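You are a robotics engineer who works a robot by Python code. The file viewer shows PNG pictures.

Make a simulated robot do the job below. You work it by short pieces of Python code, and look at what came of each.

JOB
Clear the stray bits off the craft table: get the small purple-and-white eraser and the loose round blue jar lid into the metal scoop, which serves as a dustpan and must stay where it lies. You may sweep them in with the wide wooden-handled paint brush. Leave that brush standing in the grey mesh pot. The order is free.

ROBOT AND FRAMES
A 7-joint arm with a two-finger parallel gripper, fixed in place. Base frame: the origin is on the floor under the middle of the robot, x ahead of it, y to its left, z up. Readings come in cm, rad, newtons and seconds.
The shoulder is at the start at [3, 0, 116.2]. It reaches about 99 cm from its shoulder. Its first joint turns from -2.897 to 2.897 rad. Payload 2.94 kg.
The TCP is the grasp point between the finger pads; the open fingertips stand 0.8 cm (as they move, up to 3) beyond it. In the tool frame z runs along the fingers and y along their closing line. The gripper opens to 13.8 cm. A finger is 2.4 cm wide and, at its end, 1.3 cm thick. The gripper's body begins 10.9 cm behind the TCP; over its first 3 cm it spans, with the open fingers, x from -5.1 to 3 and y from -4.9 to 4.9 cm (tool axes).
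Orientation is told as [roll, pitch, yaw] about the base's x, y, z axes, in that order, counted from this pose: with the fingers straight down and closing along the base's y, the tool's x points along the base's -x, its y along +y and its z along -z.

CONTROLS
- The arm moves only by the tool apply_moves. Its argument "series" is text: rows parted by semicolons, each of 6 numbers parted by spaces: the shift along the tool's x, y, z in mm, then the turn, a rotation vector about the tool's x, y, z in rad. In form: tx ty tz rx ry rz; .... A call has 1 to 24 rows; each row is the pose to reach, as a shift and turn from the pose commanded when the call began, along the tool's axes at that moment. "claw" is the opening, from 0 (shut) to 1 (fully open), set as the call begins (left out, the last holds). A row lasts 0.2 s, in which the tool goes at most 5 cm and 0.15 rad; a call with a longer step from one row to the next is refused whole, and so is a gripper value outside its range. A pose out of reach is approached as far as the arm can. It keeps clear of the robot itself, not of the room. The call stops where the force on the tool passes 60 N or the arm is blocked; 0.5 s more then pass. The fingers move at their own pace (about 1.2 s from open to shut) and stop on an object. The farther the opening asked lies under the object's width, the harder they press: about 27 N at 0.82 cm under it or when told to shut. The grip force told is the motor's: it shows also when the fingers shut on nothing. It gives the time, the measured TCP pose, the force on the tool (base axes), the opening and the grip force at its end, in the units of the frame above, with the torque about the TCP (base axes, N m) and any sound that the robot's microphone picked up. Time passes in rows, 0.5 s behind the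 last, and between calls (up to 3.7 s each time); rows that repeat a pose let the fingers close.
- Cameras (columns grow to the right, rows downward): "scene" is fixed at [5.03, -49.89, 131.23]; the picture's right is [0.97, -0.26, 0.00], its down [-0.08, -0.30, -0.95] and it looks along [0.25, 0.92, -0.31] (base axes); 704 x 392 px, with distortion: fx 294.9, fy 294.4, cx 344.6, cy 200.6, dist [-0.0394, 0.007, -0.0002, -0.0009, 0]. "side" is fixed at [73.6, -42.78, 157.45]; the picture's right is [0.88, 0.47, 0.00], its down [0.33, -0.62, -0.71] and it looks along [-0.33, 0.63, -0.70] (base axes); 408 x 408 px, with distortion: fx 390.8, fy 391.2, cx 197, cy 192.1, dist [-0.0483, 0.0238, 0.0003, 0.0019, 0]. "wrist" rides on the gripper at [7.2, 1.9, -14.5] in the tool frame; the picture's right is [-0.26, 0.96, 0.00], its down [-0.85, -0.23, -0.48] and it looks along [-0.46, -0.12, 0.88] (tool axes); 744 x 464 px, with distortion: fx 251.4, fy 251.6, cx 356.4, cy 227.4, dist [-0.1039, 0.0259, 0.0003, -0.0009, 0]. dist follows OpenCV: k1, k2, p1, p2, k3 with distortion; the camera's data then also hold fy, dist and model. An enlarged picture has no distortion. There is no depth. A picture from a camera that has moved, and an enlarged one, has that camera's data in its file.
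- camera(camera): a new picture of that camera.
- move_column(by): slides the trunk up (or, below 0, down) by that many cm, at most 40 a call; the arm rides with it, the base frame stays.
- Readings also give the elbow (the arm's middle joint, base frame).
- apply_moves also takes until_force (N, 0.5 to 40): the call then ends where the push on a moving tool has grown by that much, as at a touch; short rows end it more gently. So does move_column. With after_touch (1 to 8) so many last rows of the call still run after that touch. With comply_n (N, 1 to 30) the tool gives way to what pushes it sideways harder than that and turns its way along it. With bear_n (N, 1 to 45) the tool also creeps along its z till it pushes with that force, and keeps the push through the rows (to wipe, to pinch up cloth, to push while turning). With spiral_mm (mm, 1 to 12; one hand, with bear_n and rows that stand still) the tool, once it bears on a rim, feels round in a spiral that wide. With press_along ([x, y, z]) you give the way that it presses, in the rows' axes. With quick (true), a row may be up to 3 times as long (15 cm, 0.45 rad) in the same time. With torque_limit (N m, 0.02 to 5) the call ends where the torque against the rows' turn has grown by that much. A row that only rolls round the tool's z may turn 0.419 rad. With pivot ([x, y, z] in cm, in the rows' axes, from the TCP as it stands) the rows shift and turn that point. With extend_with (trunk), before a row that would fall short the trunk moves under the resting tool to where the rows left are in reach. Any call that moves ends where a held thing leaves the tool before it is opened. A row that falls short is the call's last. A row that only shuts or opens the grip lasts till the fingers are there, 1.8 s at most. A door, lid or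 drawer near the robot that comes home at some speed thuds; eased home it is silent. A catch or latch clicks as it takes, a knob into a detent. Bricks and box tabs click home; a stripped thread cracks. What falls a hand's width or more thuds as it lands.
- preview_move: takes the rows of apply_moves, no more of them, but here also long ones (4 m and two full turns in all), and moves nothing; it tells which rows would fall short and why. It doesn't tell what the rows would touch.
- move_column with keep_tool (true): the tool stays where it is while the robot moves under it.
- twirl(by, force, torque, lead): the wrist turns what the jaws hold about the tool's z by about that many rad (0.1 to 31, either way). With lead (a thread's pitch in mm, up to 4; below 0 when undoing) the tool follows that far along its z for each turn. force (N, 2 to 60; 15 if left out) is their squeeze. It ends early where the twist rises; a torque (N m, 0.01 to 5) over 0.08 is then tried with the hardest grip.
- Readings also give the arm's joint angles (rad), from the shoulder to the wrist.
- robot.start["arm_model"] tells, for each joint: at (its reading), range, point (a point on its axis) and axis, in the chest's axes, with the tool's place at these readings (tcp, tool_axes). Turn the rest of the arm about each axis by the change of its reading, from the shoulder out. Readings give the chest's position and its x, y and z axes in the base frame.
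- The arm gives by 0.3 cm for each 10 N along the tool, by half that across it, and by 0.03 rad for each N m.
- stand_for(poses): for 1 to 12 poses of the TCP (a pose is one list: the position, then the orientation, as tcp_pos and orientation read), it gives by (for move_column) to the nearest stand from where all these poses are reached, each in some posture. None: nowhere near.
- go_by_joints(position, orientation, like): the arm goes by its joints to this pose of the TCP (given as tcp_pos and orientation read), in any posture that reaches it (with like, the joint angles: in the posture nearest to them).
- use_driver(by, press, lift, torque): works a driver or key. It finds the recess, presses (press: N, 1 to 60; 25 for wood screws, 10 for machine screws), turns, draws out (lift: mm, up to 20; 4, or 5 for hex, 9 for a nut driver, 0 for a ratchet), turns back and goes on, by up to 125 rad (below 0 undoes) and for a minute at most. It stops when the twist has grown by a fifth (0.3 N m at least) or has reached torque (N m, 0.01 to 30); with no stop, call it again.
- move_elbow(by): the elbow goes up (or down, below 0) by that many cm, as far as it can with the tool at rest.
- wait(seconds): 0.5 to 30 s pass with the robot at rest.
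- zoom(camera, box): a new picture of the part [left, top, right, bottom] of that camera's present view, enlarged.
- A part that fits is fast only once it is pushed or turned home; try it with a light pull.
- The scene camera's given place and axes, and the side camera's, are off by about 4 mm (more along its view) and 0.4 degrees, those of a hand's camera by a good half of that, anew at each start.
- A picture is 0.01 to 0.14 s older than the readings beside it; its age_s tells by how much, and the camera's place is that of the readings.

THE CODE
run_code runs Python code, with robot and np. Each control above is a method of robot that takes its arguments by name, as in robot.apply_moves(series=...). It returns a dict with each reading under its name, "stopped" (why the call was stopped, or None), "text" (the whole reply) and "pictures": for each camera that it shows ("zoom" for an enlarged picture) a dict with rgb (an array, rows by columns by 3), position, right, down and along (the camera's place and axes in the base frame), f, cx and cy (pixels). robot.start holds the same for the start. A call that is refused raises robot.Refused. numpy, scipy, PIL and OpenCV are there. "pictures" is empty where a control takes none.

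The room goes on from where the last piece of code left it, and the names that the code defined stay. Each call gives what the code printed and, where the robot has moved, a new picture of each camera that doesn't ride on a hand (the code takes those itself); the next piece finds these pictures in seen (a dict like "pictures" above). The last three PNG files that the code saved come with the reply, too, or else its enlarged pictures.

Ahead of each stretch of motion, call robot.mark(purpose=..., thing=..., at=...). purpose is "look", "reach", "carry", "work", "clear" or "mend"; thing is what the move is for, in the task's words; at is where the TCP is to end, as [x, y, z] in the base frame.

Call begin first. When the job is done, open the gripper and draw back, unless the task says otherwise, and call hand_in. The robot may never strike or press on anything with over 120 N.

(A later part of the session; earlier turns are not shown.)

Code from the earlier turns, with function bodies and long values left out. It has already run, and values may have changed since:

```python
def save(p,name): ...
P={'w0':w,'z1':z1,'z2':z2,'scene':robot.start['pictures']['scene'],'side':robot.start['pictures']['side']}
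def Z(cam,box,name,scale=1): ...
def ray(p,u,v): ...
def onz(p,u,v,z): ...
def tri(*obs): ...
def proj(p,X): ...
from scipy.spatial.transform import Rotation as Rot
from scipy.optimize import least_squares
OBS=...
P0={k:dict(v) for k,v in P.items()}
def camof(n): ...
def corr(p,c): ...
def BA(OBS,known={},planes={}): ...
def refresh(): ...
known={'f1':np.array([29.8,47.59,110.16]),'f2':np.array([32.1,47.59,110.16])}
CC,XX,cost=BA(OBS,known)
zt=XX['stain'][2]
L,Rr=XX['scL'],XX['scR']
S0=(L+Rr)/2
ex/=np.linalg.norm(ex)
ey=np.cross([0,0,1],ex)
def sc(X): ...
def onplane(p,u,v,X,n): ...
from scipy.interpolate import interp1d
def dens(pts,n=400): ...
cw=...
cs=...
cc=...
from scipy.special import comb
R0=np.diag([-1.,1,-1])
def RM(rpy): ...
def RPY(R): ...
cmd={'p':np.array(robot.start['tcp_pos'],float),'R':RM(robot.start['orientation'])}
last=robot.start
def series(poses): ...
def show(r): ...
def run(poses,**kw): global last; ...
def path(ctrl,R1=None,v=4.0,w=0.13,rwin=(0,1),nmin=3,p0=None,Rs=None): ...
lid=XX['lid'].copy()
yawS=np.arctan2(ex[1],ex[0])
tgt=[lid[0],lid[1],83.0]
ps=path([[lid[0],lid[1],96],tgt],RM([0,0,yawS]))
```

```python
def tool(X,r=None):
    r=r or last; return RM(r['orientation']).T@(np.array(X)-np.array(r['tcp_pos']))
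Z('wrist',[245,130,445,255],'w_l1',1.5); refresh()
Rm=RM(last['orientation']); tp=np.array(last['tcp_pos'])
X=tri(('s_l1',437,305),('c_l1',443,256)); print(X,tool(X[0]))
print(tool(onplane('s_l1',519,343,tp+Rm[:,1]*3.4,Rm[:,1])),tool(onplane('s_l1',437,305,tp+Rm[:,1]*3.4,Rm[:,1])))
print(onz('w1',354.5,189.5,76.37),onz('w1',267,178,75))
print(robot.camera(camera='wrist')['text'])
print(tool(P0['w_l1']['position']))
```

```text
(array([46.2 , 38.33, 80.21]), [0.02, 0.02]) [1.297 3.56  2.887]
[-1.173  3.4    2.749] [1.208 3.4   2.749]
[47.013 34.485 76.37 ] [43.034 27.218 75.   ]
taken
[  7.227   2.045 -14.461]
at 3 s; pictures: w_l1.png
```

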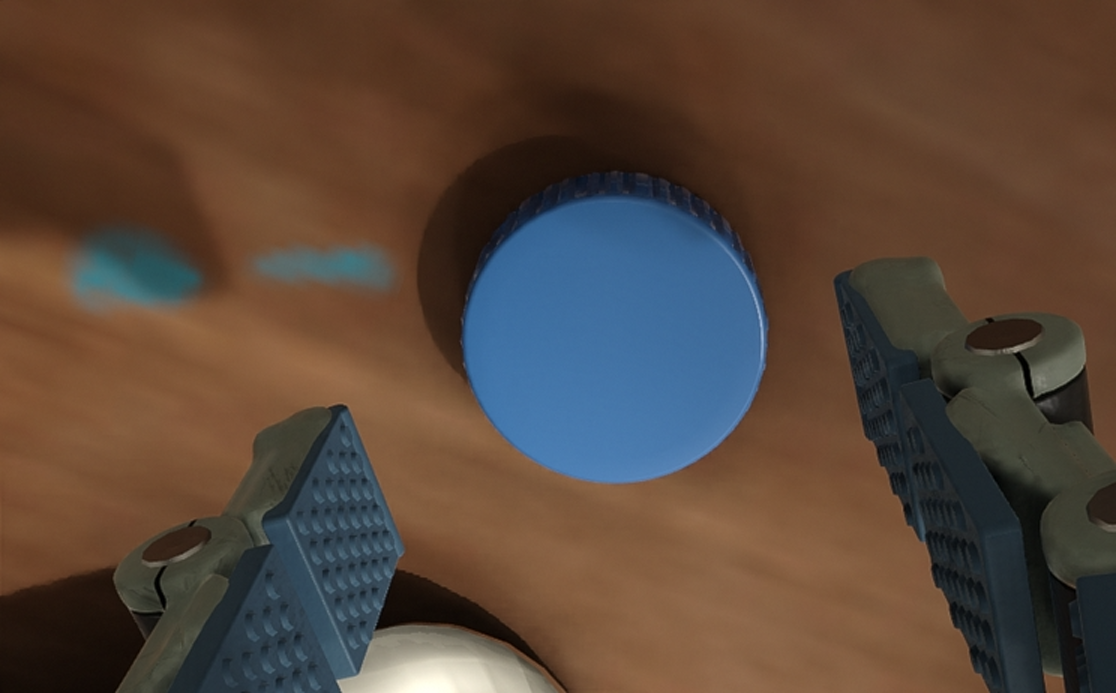

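```python
def camR(p): return np.stack([p['right'],p['down'],p['along']],1)
Rs0=RM(robot.start['orientation']); Rtc=Rs0.T@camR(P0['w0']); ptc=Rs0.T@(P0['w0']['position']-np.array(robot.start['tcp_pos']))
def pose_of(n):
    R=camR(P0[n])@Rtc.T; return {'tcp_pos':P0[n]['position']-R@ptc,'orientation':RPY(R)}
print(pose_of('w1'),pose_of('w_l1'),cmd['p'])
def circ(n,pts,z):
    X=np.array([onz(n,u,v,z) for u,v in pts])[:,:2]
    s=least_squares(lambda c:np.linalg.norm(X-c[:2],axis=1)-c[2],np.r_[X.mean(0),2]); return s.x,np.abs(s.fun).max()
print(circ('w_l1',[(463,340),(765,335),(612,196),(615,483),(505,238),(722,240),(508,441),(722,440)],76.37))
q=pose_of('w_l1'); Rm=RM(q['orientation']); tp=q['tcp_pos']
for u,v in [(345,405),(404,553),(835,276)]: print(tool(onplane('w_l1',u,v,tp+Rm[:,2]*2.8,Rm[:,2]),q))
```

```text
{'tcp_pos': array([46.912, 34.779, 83.028]), 'orientation': array([-0.006,  0.002, -0.149])} {'tcp_pos': array([46.912, 34.779, 83.028]), 'orientation': array([-0.006,  0.002, -0.149])} [47.197 34.588 83.   ]
(array([47.173, 34.439,  2.515]), np.float64(0.014373302882914718))
[ 1.216 -3.718  2.8  ]
[-1.226 -3.723  2.8  ]
[1.214 3.226 2.8  ]
at 3 s; pictures: none, as the robot has not moved
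```

```python
def sync():
    P0['_']=robot.camera(camera='wrist')['pictures']['wrist']; q=pose_of('_')
    cmd['p']=q['tcp_pos']; cmd['R']=RM(q['orientation']); print('rest pose',q); return q
def hold(n=1): return [(cmd['p'].copy(),cmd['R'].copy())]*n
sync()
tgt=[47.19,34.63,78.3]
robot.mark(purpose='reach',thing='blue jar lid',at=tgt)
r=run(path([tgt],RM([0,0,yawS]),v=2))
if not r['stopped']: r=run(hold(1),claw=0.31)
sync()
Z('wrist',[245,130,445,255],'w_l2',1.5);Z('side',[205,160,275,230],'s_l2',2); Z('scene',[360,245,460,303],'c_l2',1.5); refresh()
```

```text
rest pose {'tcp_pos': array([46.912, 34.779, 83.028]), 'orientation': array([-0.006,  0.002, -0.149])}
time: 4.1
tcp_pos: [47.4, 34.58, 78.29]
orientation: [0.006, 0.0, -0.138]
ft_force: [0.3, 1.0, -0.3]
ft_torque: [0.0, 0.03, 0.02]
grip_width: 6.79
finger_force: 0.1
joint angles: [-0.616, 1.035, 0.063, 1.473, -0.086, 0.632, 0.853]
elbow: [29.67, 19.08, 131.56]
joints allow a turn about the tool's z of: [2.793, -4.538]
trunk travel left (down, up): [-38.2, 7.1]
chest position: [-0.06, 0.02, 116.25]
chest axes: [[1.0, 0.0, -0.0001], [0.0, 1.0, 0.0], [0.0001, 0.0, 1.0]]
time: 5.2
tcp_pos: [47.44, 34.56, 78.37]
orientation: [0.006, 0.0, -0.138]
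ft_force: [-0.7, 0.5, -0.5]
mean force: [-0.27, -0.26, 0.13]
ft_torque: [-0.02, 0.02, 0.02]
grip_width: 5.03
finger_force: 21.1
joint angles: [-0.616, 1.033, 0.063, 1.473, -0.086, 0.634, 0.853]
elbow: [29.45, 19.13, 131.64]
joints allow a turn about the tool's z of: [2.793, -4.538]
trunk travel left (down, up): [-38.2, 7.1]
chest position: [-0.07, 0.02, 116.25]
chest axes: [[1.0, 0.0, 0.0], [0.0, 1.0, 0.0], [0.0, 0.0, 1.0]]
rest pose {'tcp_pos': array([47.303, 34.533, 78.333]), 'orientation': array([ 0.003,  0.002, -0.141])}
at 5 s; pictures: scene, side, w_l2.png, s_l2.png, c_l2.png
```

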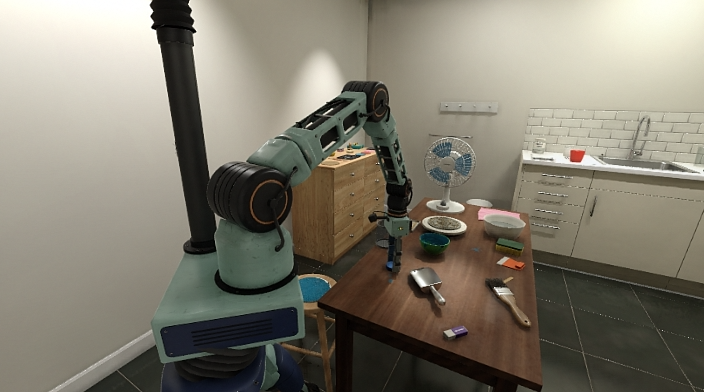

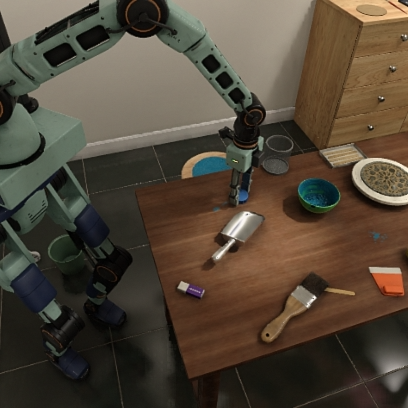

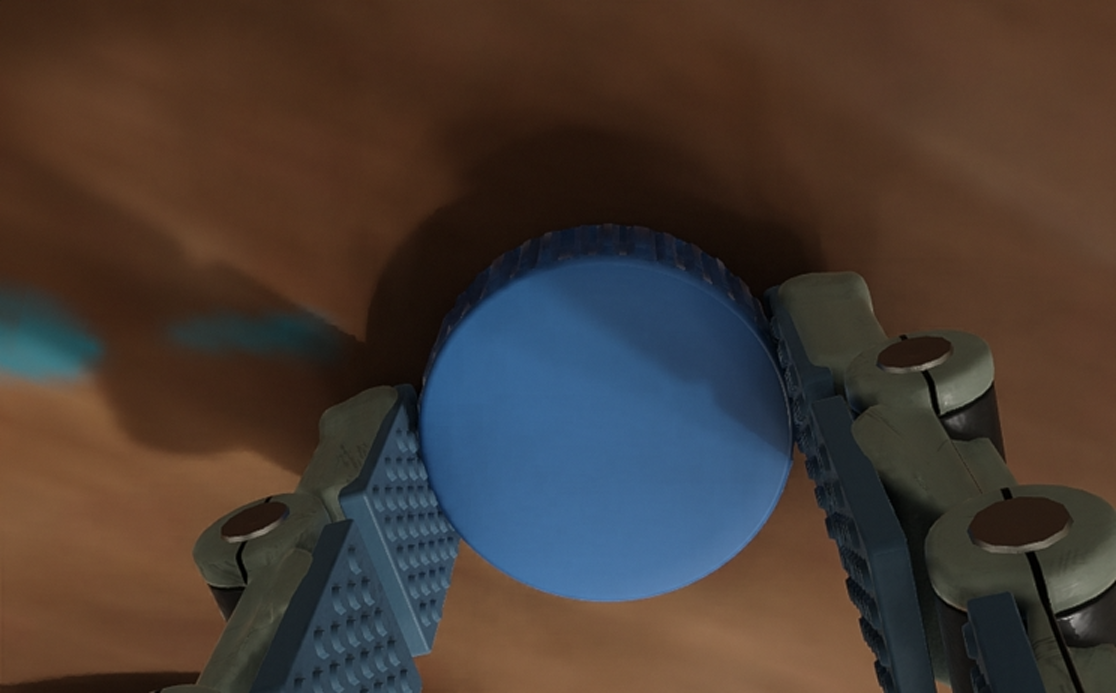

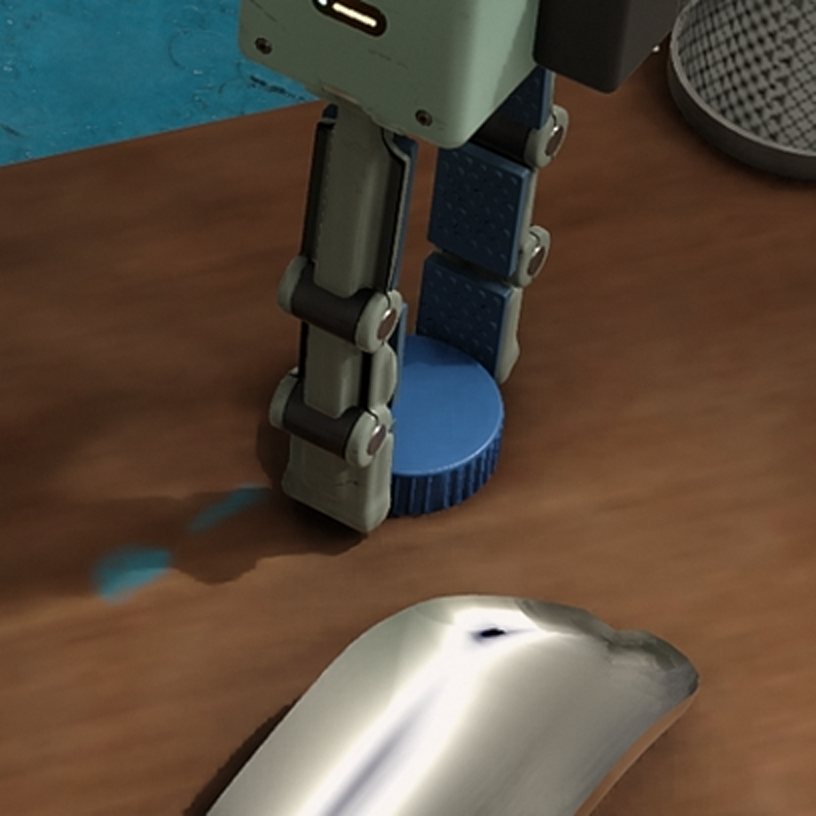

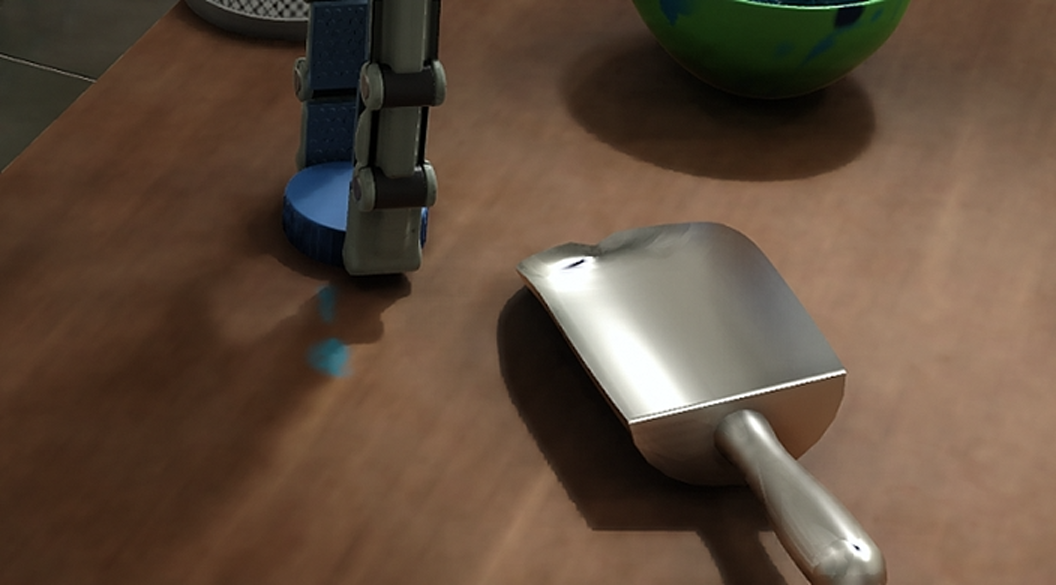

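```python
def fs(x,s,z): return S0+ex*x+ey*s+np.array([0,0,z])
tgt=fs(0.2,9.3,3.33+2.3)
robot.mark(purpose='carry',thing='blue jar lid',at=list(fs(0.2,9.3,4.5)))
p=cmd['p']
r=run(path([p+[0,0,6.5],tgt+[0,0,4],tgt],RM([0,0,yawS]),v=2.5))
q=pose_of('_'); c_keep=dict(cmd); q=sync(); print(sc(q['tcp_pos']))
Z('wrist',[195,120,445,276],'w_l3',1.5);Z('side',[200,185,280,265],'s_l3',2); Z('scene',[375,252,475,310],'c_l3',1.5); refresh()
```

```text
time: 7.2
tcp_pos: [53.93, 26.86, 80.49]
orientation: [0.007, -0.005, -0.136]
ft_force: [-0.8, -0.1, 0.1]
ft_torque: [0.0, -0.01, 0.02]
grip_width: 5.03
finger_force: 21.3
joint angles: [-0.438, 1.012, 0.07, 1.435, -0.091, 0.691, 0.682]
elbow: [32.36, 13.93, 132.6]
joints allow a turn about the tool's z of: [2.967, -4.363]
trunk travel left (down, up): [-38.2, 7.1]
chest position: [-0.08, 0.02, 116.25]
chest axes: [[1.0, 0.0, 0.0001], [0.0, 1.0, 0.0], [-0.0001, 0.0, 1.0]]
rest pose {'tcp_pos': array([53.865, 26.823, 80.584]), 'orientation': array([ 0.003, -0.005, -0.139])}
[0.26  9.273 5.584]
at 7 s; pictures: scene, side, w_l3.png, s_l3.png, c_l3.png
```

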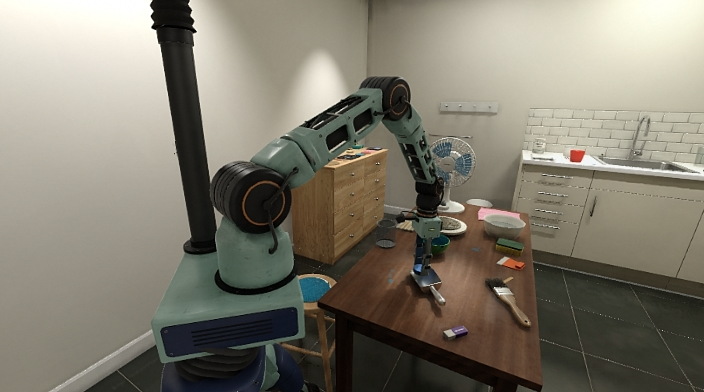

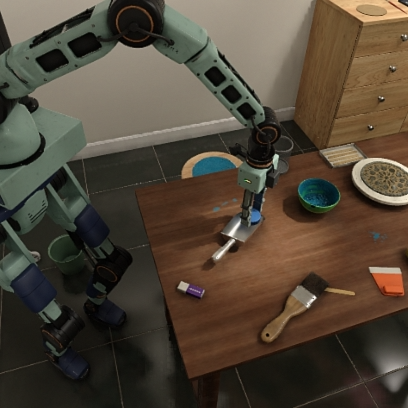

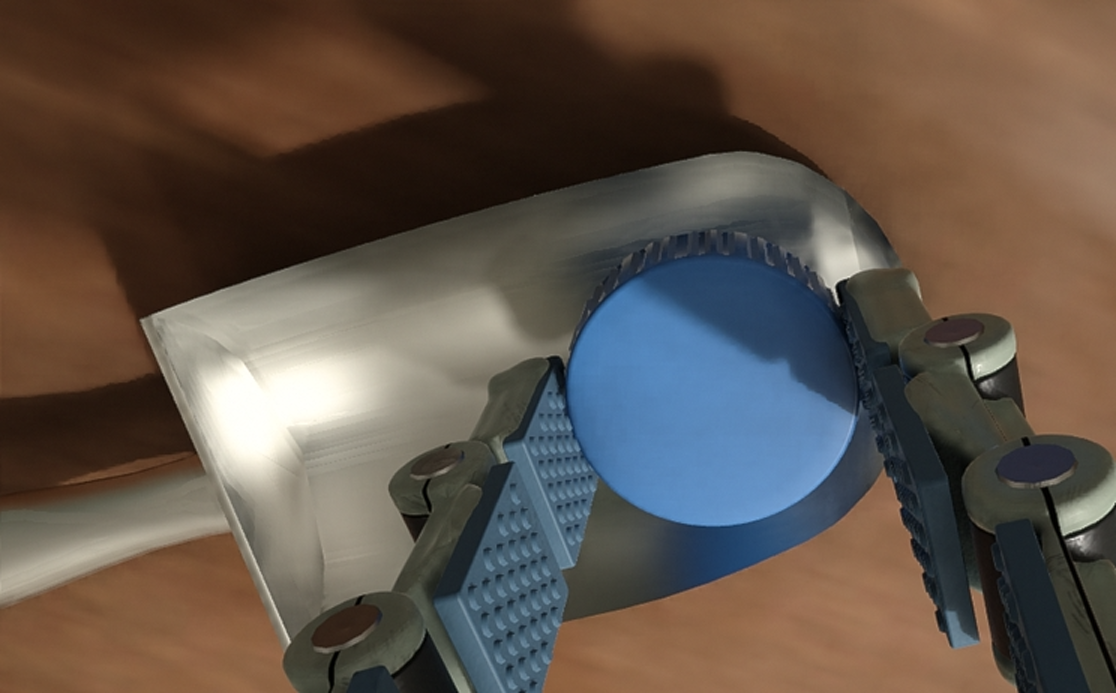

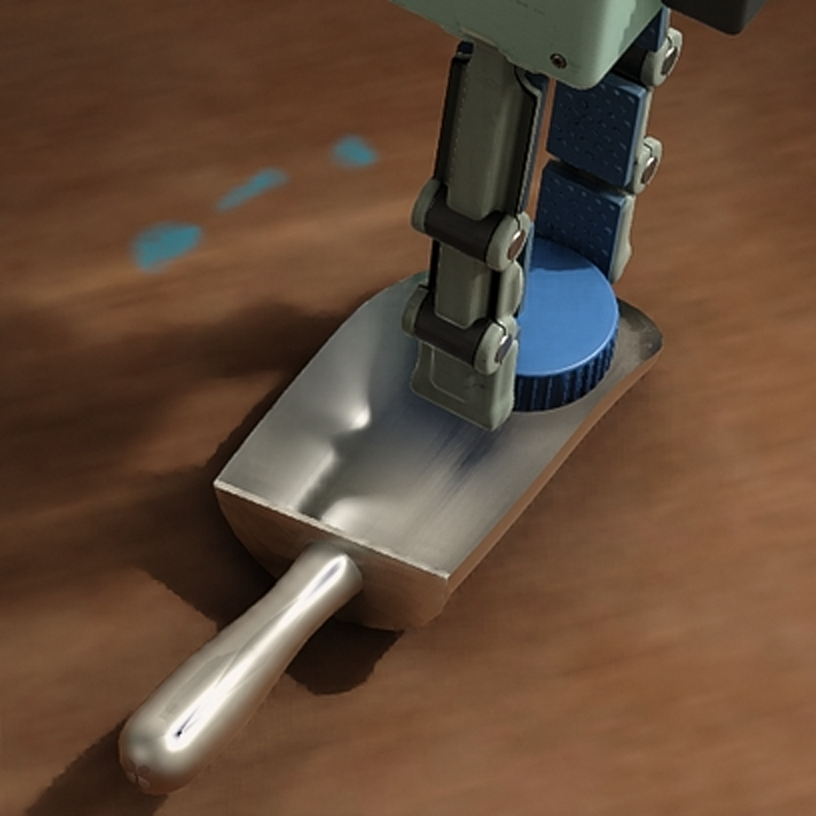

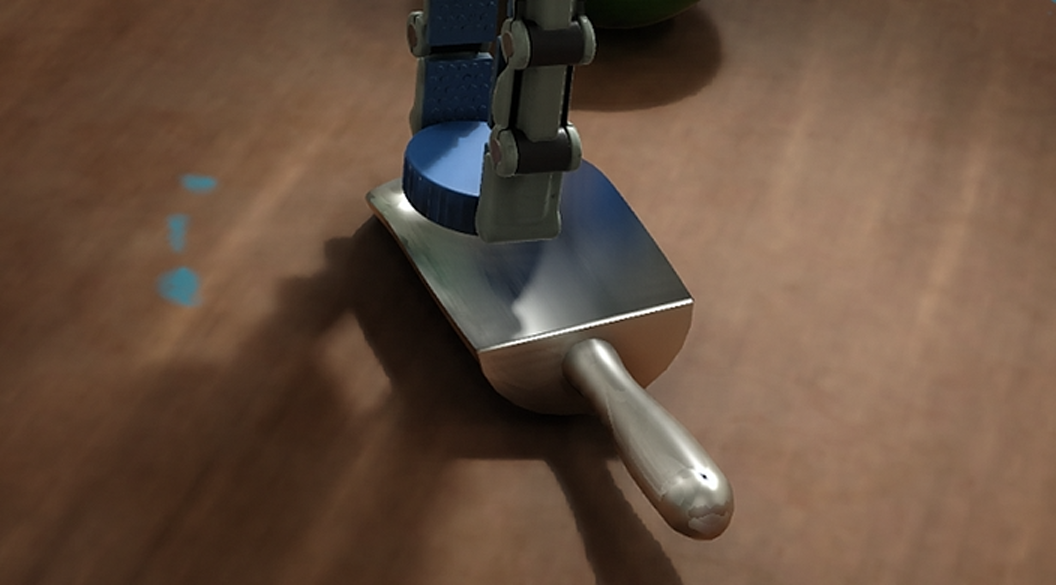

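```python
tgt=fs(0.15,9.3,3.33+0.85); p=cmd['p'].copy()
robot.mark(purpose='carry',thing='blue jar lid',at=list(tgt))
r=run([(p+(tgt-p)*k/8,cmd['R']) for k in range(1,9)],until_force=2.0)
q=sync(); print(sc(q['tcp_pos']))
Z('wrist',[195,120,445,276],'w_l4',1.5);Z('side',[200,185,280,265],'s_l4',2); Z('scene',[375,252,475,310],'c_l4',1.5); refresh()
```

```text
time: 9.0
tcp_pos: [53.9, 26.78, 79.72]
orientation: [0.005, -0.002, -0.137]
ft_force: [1.0, -0.8, 0.7]
ft_torque: [0.0, 0.01, 0.04]
grip_width: 5.03
finger_force: 20.2
joint angles: [-0.44, 1.03, 0.068, 1.431, -0.091, 0.679, 0.681]
elbow: [32.33, 14.4, 131.81]
joints allow a turn about the tool's z of: [2.967, -4.363]
trunk travel left (down, up): [-38.2, 7.1]
chest position: [-0.07, 0.02, 116.25]
chest axes: [[1.0, 0.0, 0.0], [0.0, 1.0, 0.0], [0.0, 0.0, 1.0]]
stopped in row 7: the force on the tool changed by as much as was asked; the commanded pose now lies on the row's line, as far along as the tool got
rest pose {'tcp_pos': array([54.063, 26.699, 79.669]), 'orientation': array([ 0.003, -0.006, -0.14 ])}
[0.474 9.179 4.669]
at 9 s; pictures: scene, side, w_l4.png, s_l4.png, c_l4.png
```

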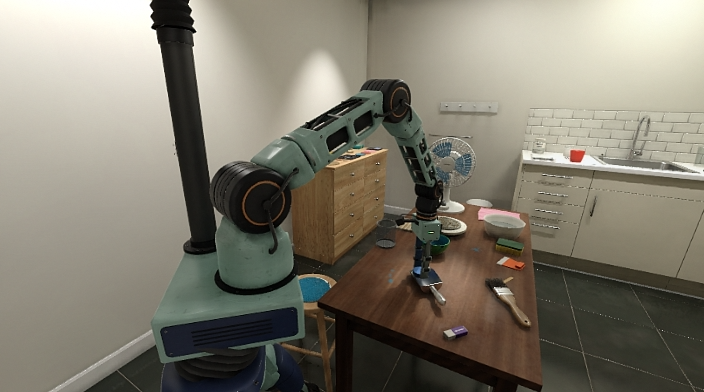

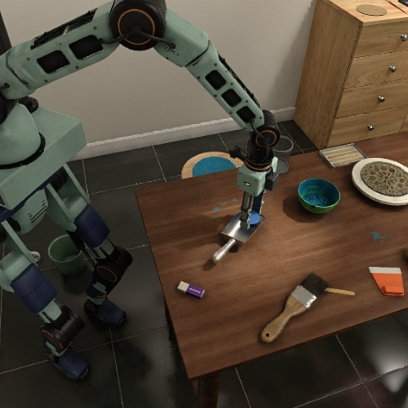

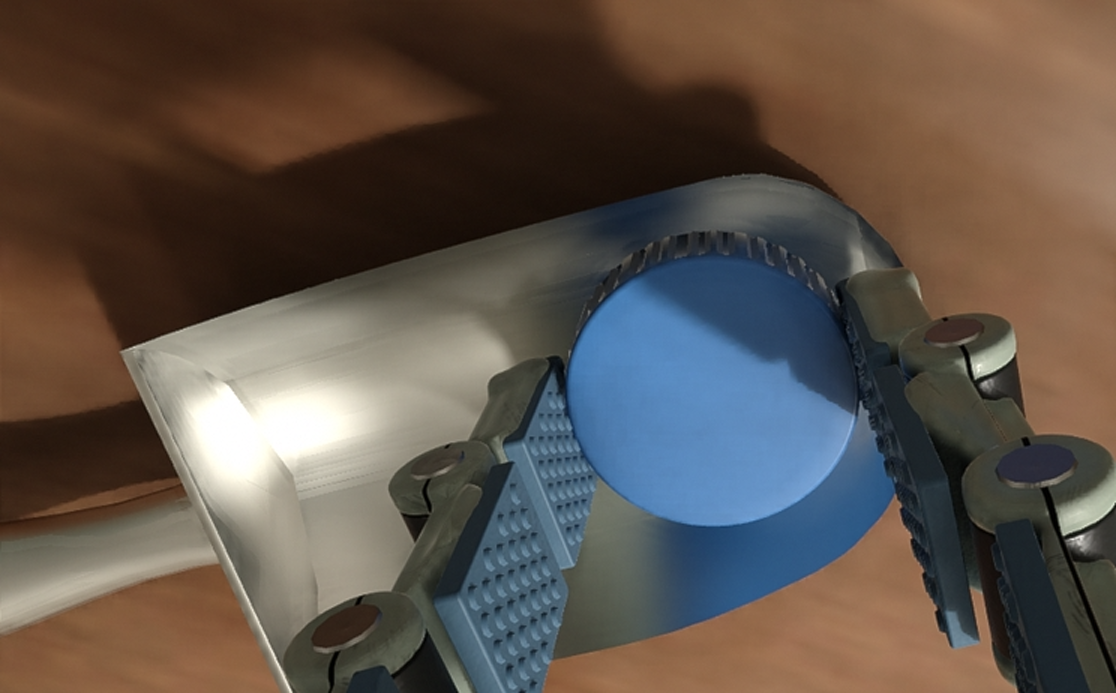

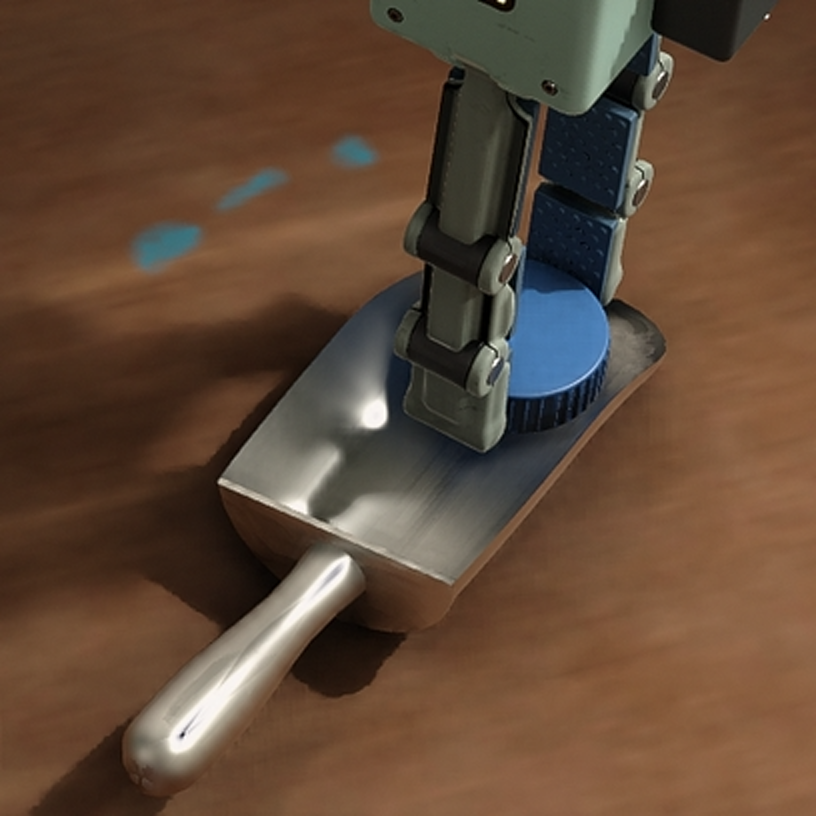

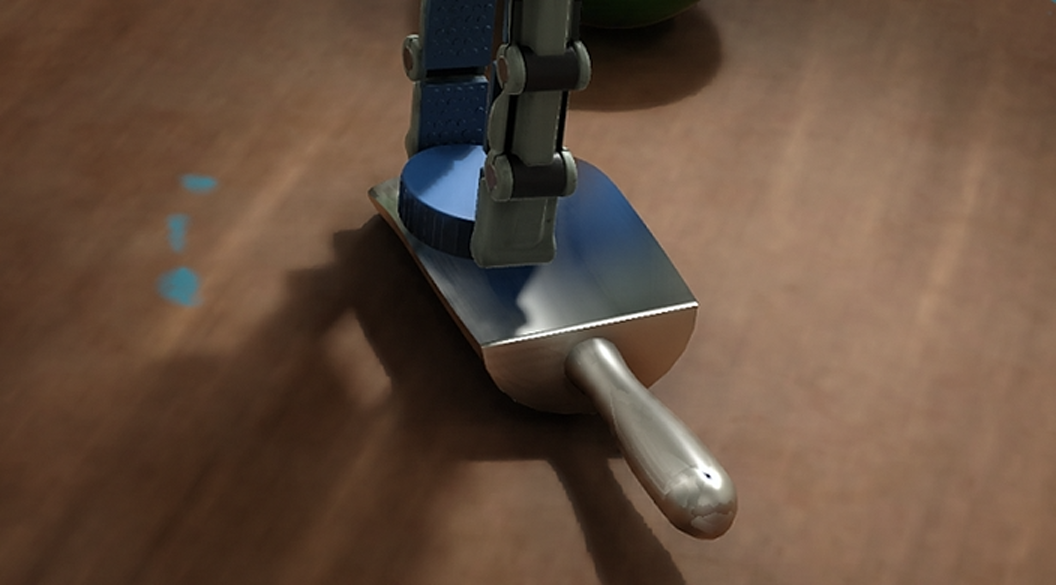

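```python
cmd['p']=np.array([53.87,26.8,79.68]); cmd['R']=RM([0.004,-0.003,-0.139])
robot.mark(purpose='clear',thing='blue jar lid',at=list(cmd['p']))
r=run(hold(1),claw=0.44)
er=np.array([49.35,0.38,75]); yawE=0.068
tgt=er+[0,0,6.5]; p=cmd['p']
robot.mark(purpose='reach',thing='purple-and-white eraser',at=list(er+[0,0,3.4]))
ps=path([p+[0,0,8],p+[0,0,12],tgt+[0,0,9],tgt+[0,0,5],tgt],RM([0,0,yawE]),v=4,rwin=(.15,.95))
print(np.array([sc(a) for a,b in ps]))
r=run(ps)
Z('wrist',[245,130,445,255],'w_e1',1.5);Z('side',[160,185,290,315],'s_e1',2.4); Z('scene',[375,252,475,310],'c_e1',1.5); refresh()
```

```text
time: 9.6
tcp_pos: [53.91, 26.78, 79.72]
orientation: [0.005, -0.002, -0.137]
ft_force: [0.6, 0.2, 0.6]
mean force: [0.01, 0.04, 0.06]
ft_torque: [0.02, -0.03, -0.02]
grip_width: 6.11
finger_force: 0.2
joint angles: [-0.44, 1.03, 0.068, 1.431, -0.091, 0.679, 0.681]
elbow: [32.33, 14.4, 131.81]
joints allow a turn about the tool's z of: [2.967, -4.363]
trunk travel left (down, up): [-38.2, 7.1]
chest position: [-0.07, 0.02, 116.25]
chest axes: [[1.0, 0.0, 0.0], [0.0, 1.0, 0.0], [0.0, 0.0, 1.0]]
[[  0.268   9.243   5.902]
 [  0.262   9.009   8.332]
 [  0.217   7.241  11.471]
 [  0.135   4.04   13.205]
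 [  0.043   0.461  13.973]
 [ -0.051  -3.195  14.195]
 [ -0.145  -6.855  14.01 ]
 [ -0.238 -10.47   13.418]
 [ -0.327 -13.944  12.266]
 [ -0.4   -16.789  10.028]
 [ -0.419 -17.513   7.722]
 [ -0.42  -17.544   6.5  ]]
time: 12.4
tcp_pos: [49.3, 0.44, 81.55]
orientation: [0.003, 0.001, 0.063]
ft_force: [-0.2, -0.6, 0.3]
ft_torque: [0.01, 0.0, -0.03]
grip_width: 6.11
finger_force: 0.1
joint angles: [0.073, 0.801, 0.099, 1.901, -0.155, 0.447, 0.073]
elbow: [31.15, -1.73, 138.62]
joints allow a turn about the tool's z of: [4.014, -3.84]
trunk travel left (down, up): [-38.2, 7.1]
chest position: [-0.07, 0.02, 116.25]
chest axes: [[1.0, 0.0, 0.0], [0.0, 1.0, 0.0], [0.0, 0.0, 1.0]]
at 12 s; pictures: scene, side, w_e1.png, s_e1.png, c_e1.png
```

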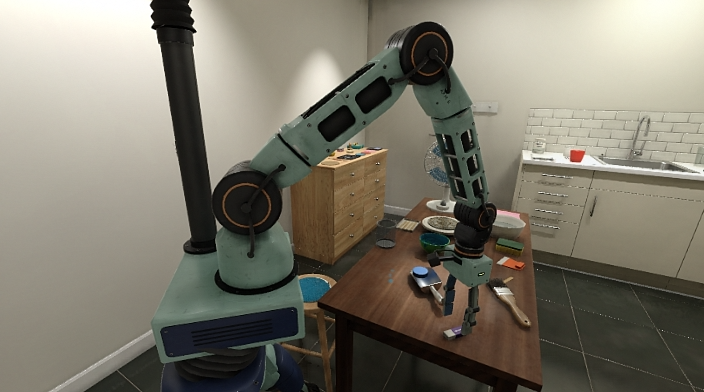

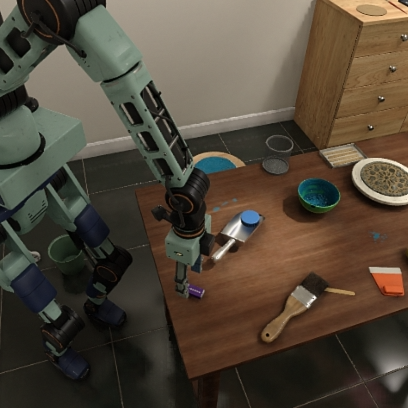

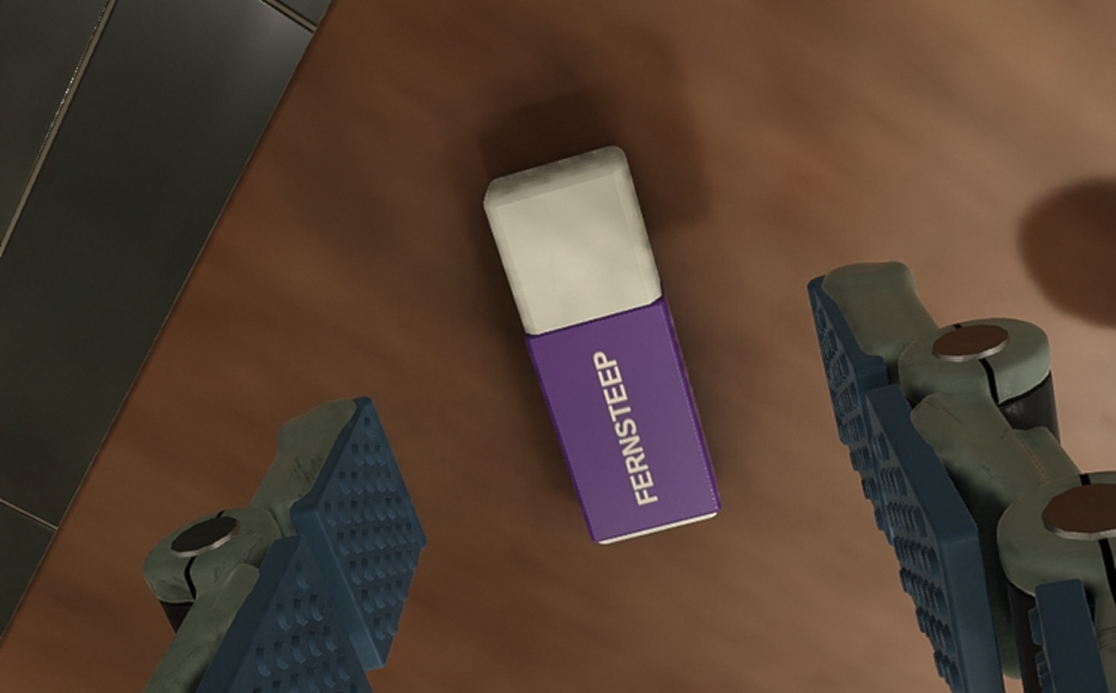

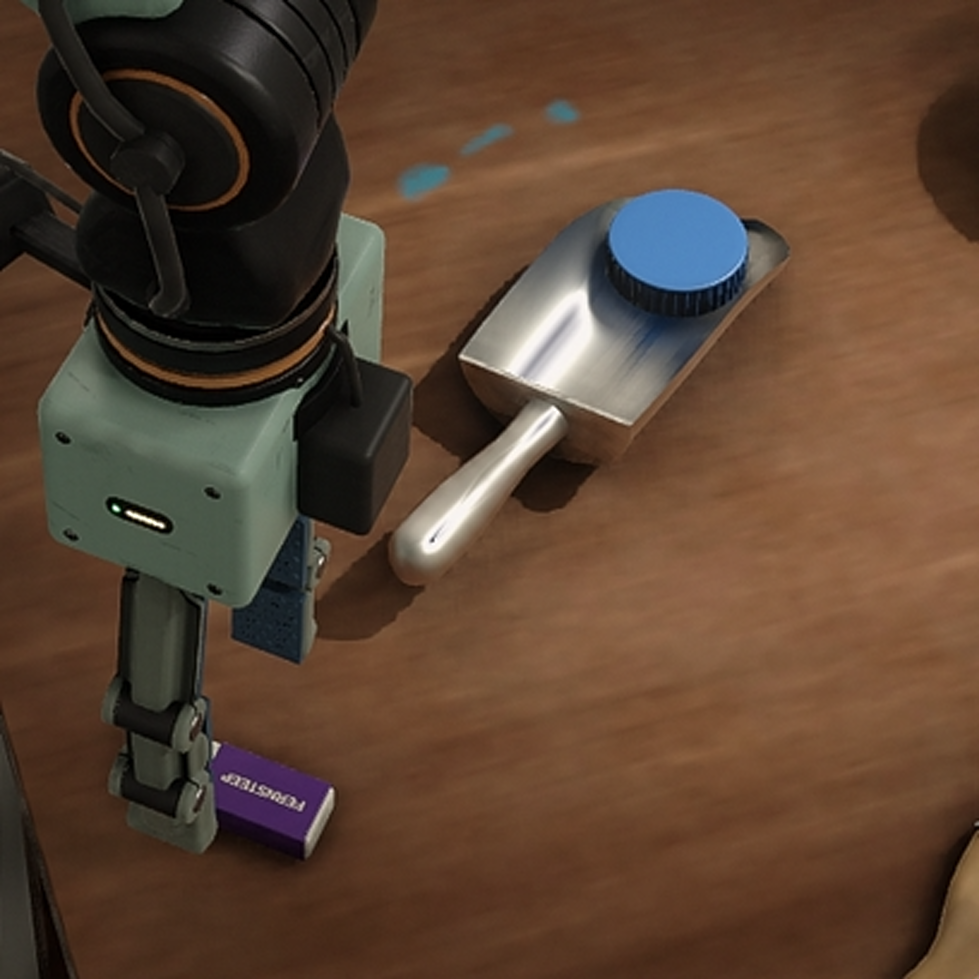

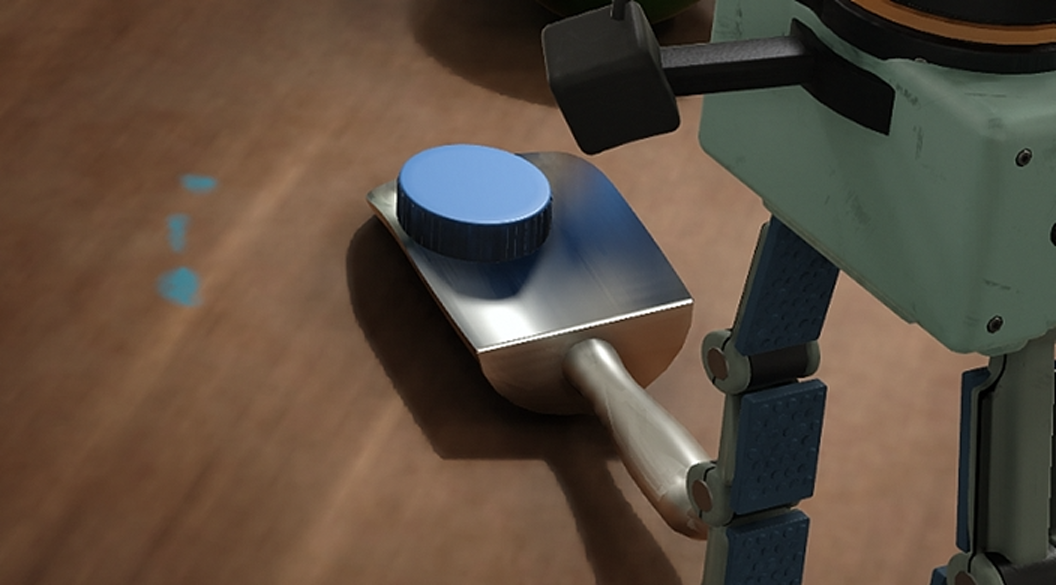

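```python
X=tri(('s_e1',678,240),('c_e1',474,184)); print(X,sc(X[0]))
print(sc(tri(('s_e1',459,358),('c_e1',477,352))[0]),sc(tri(('s_e1',631,426),('c_e1',692,300))[0]))
for u,v in [(484,208),(627,165),(526,337),(664,296),(593,542),(720,510)]: print(onz('w_e1',u,v,76.08),tool(onz('w_e1',u,v,76.08),pose_of('w_e1')))
print(pose_of('w_e1'))
Rm=RM(last['orientation']); tp=np.array(last['tcp_pos'])
print(tool(onplane('s_e1',232,638,tp+Rm[:,1]*3.05,Rm[:,1])),tool(onplane('s_e1',300,664,tp+Rm[:,1]*3.05,Rm[:,1])))
```

```text
(array([53.57, 26.78, 77.58]), [0.01, 0.01]) [-0.026  9.188  2.58 ]
[-3.463 -0.08   2.57 ] [ 3.414 -0.054  3.87 ]
[46.6   -0.988 76.08 ] [ 2.733 -1.421  5.432]
[46.422  1.231 76.08 ] [2.777 0.804 5.435]
[48.697 -0.858 76.08 ] [ 0.633 -1.418  5.435]
[48.494  1.381 76.08 ] [0.7   0.829 5.438]
[52.477 -0.621 76.08 ] [-3.155 -1.409  5.44 ]
[52.328  1.588 76.08 ] [-3.139  0.805  5.443]
{'tcp_pos': array([49.236,  0.588, 81.518]), 'orientation': array([ 0.001, -0.001,  0.06 ])}
[1.388 3.05  2.709] [-0.972  3.05   2.72 ]
at 12 s; pictures: none, as the robot has not moved
```

```python
tgt=np.array([49.43,0.35,78.32])
robot.mark(purpose='reach',thing='purple-and-white eraser',at=list(tgt))
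r=run(path([tgt],RM([0,0,yawE+0.003]),v=2),claw=0.27)
if not r['stopped']: r=run(hold(1),claw=0.115)
Z('wrist',[245,130,445,255],'w_e2',1.5);Z('side',[160,260,220,320],'s_e2',2); Z('scene',[425,312,485,346],'c_e2',1.5); refresh()
```

```text
time: 13.6
tcp_pos: [49.46, 0.51, 78.25]
orientation: [0.004, 0.001, 0.072]
ft_force: [0.2, 0.6, -1.0]
ft_torque: [0.0, 0.0, 0.0]
grip_width: 3.7
finger_force: 0.1
joint angles: [0.065, 0.881, 0.089, 1.869, -0.164, 0.4, 0.072]
elbow: [32.72, -1.44, 136.78]
joints allow a turn about the tool's z of: [4.014, -3.84]
trunk travel left (down, up): [-38.2, 7.1]
chest position: [-0.06, 0.02, 116.25]
chest axes: [[1.0, 0.0, -0.0001], [0.0, 1.0, 0.0], [0.0001, 0.0, 1.0]]
time: 14.8
tcp_pos: [49.49, 0.48, 78.39]
orientation: [0.004, 0.001, 0.072]
ft_force: [0.3, 0.4, 0.7]
mean force: [-0.17, -0.06, 0.05]
ft_torque: [0.0, 0.0, 0.02]
grip_width: 2.22
finger_force: 15.7
joint angles: [0.065, 0.878, 0.089, 1.871, -0.164, 0.4, 0.072]
elbow: [32.72, -1.62, 136.69]
joints allow a turn about the tool's z of: [4.014, -3.84]
trunk travel left (down, up): [-38.2, 7.1]
chest position: [-0.07, 0.02, 116.25]
chest axes: [[1.0, 0.0, 0.0], [0.0, 1.0, 0.0], [0.0, 0.0, 1.0]]
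at 15 s; pictures: scene, side, w_e2.png, s_e2.png, c_e2.png
```

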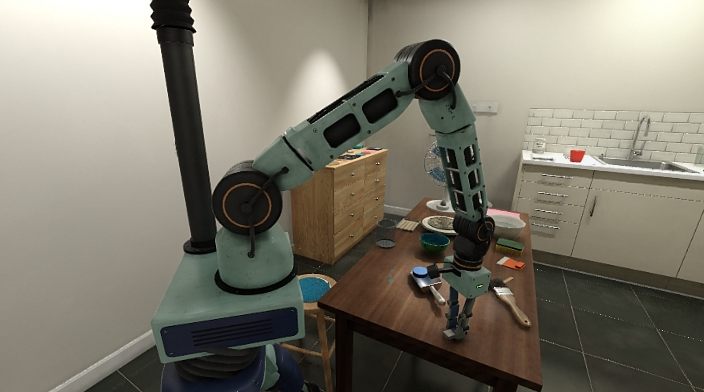

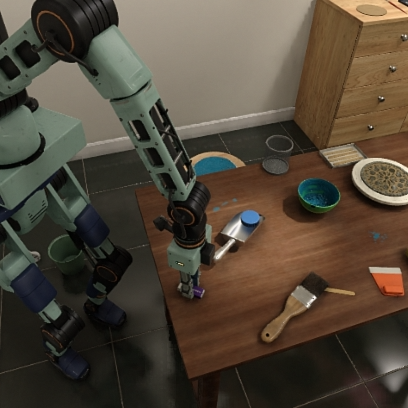

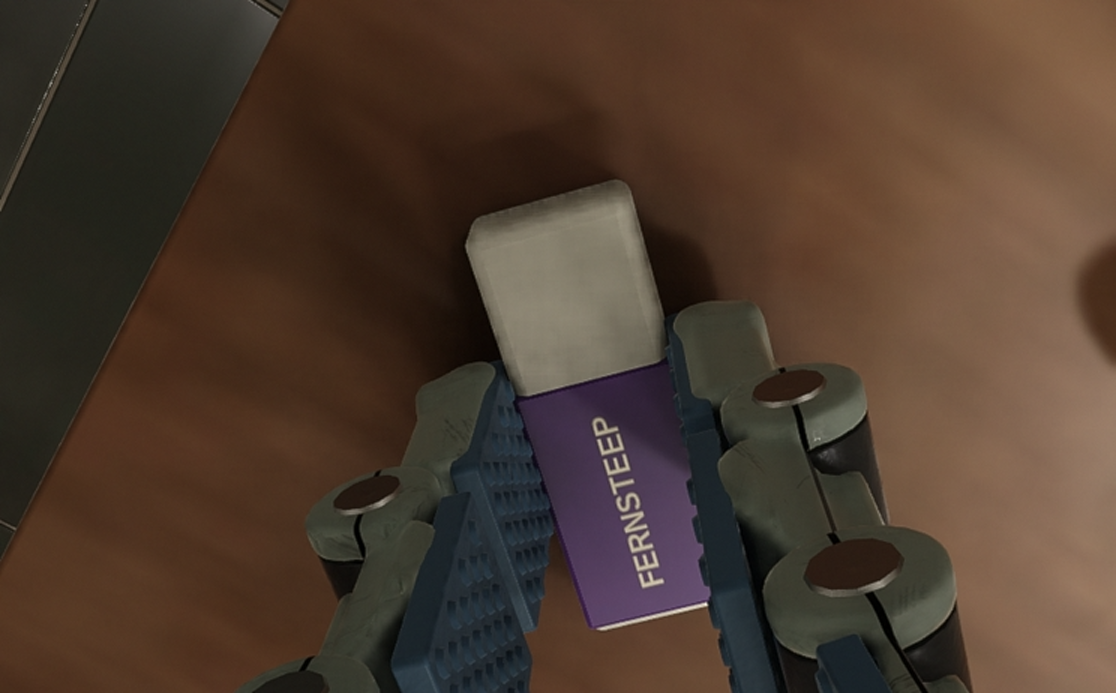

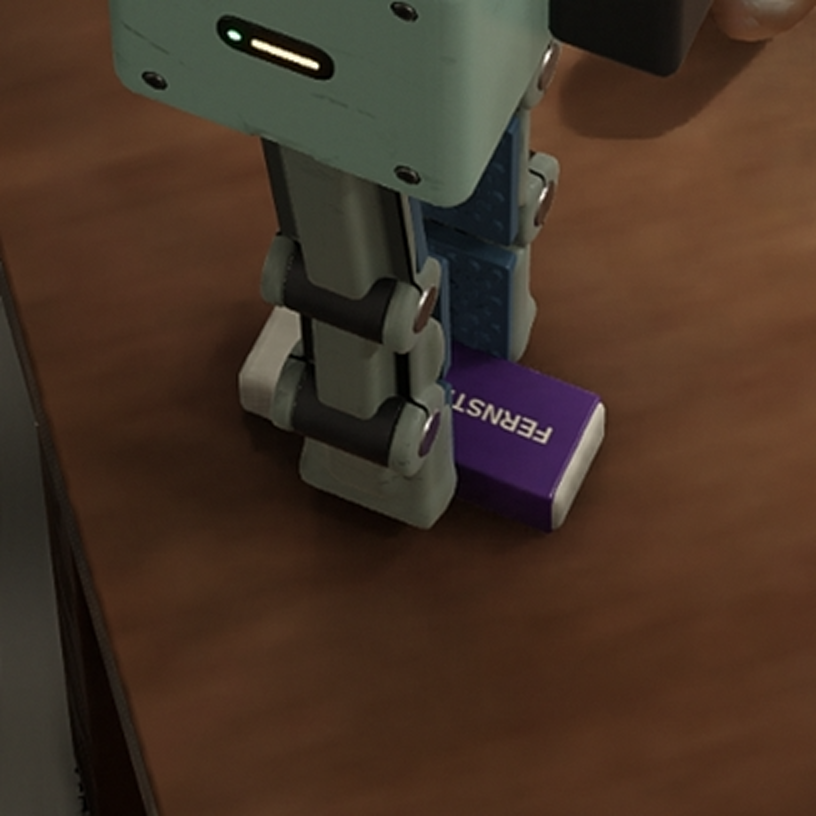

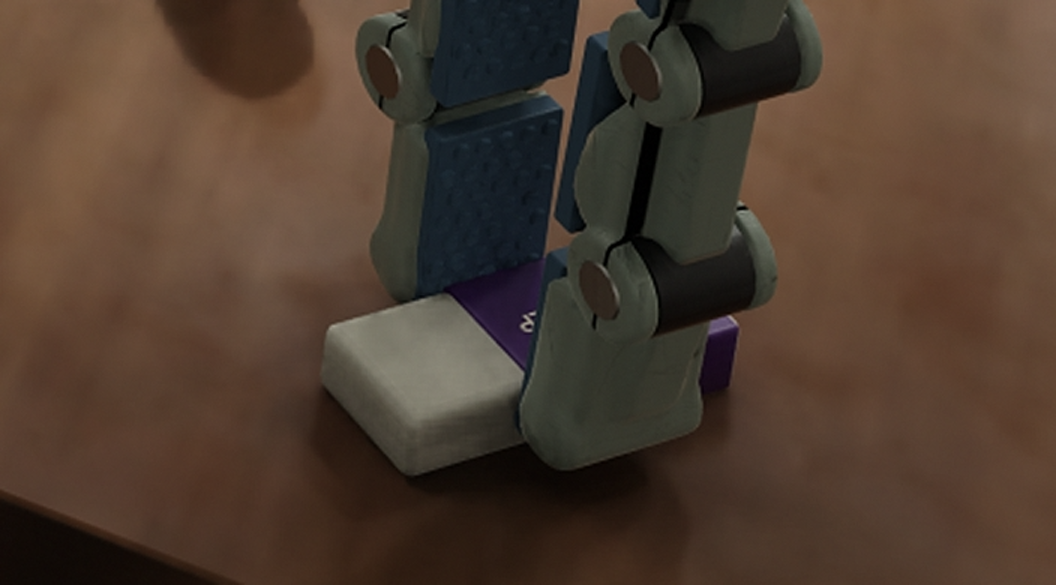

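```python
tgt=fs(0.0,3.4,3.35+3.9); p=cmd['p']
robot.mark(purpose='carry',thing='purple-and-white eraser',at=list(fs(0,3.4,4.4)))
RE=RM([0,0,yawS-np.pi/2])
ps=path([p+[0,0,9],p+[0.5,3,10],tgt+[0,0,6],tgt],RE,v=3,w=0.14,rwin=(.05,.95))
print(len(ps)); print(np.array([sc(a) for a,b in ps])); print(robot.preview_move(series=series(ps))['text'])
r=run(ps)
Z('wrist',[225,110,465,260],'w_e3',1.5);Z('side',[200,185,280,265],'s_e3',2); Z('scene',[375,252,475,310],'c_e3',1.5); refresh()
```

```text
17
[[ -0.336 -17.547   4.304]
 [ -0.332 -17.372   6.262]
 [ -0.316 -16.46    8.91 ]
 [ -0.292 -15.101  10.382]
 [ -0.269 -13.668  11.184]
 [ -0.245 -12.268  11.649]
 [ -0.223 -10.911  11.922]
 [ -0.202  -9.581  12.073]
 [ -0.181  -8.258  12.133]
 [ -0.16   -6.92   12.117]
 [ -0.138  -5.538  12.025]
 [ -0.115  -4.073  11.846]
 [ -0.09   -2.455  11.542]
 [ -0.06   -0.518  10.989]
 [ -0.022   1.984   9.715]
 [ -0.003   3.215   8.21 ]
 [ -0.      3.4     7.25 ]]
every row is in reach
time: 18.7
tcp_pos: [52.94, 21.25, 82.15]
orientation: [0.007, 0.001, -1.712]
ft_force: [0.1, 0.5, -0.1]
ft_torque: [0.01, 0.01, 0.0]
grip_width: 2.22
finger_force: 15.9
joint angles: [-0.63, 0.937, -0.321, 1.599, 0.417, 0.668, 1.815]
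elbow: [28.35, 17.26, 134.75]
joints allow a turn about the tool's z of: [1.571, -5.934]
trunk travel left (down, up): [-38.2, 7.1]
chest position: [-0.08, 0.02, 116.25]
chest axes: [[1.0, 0.0, 0.0001], [0.0, 1.0, 0.0], [-0.0001, 0.0, 1.0]]
at 19 s; pictures: scene, side, w_e3.png, s_e3.png, c_e3.png
```

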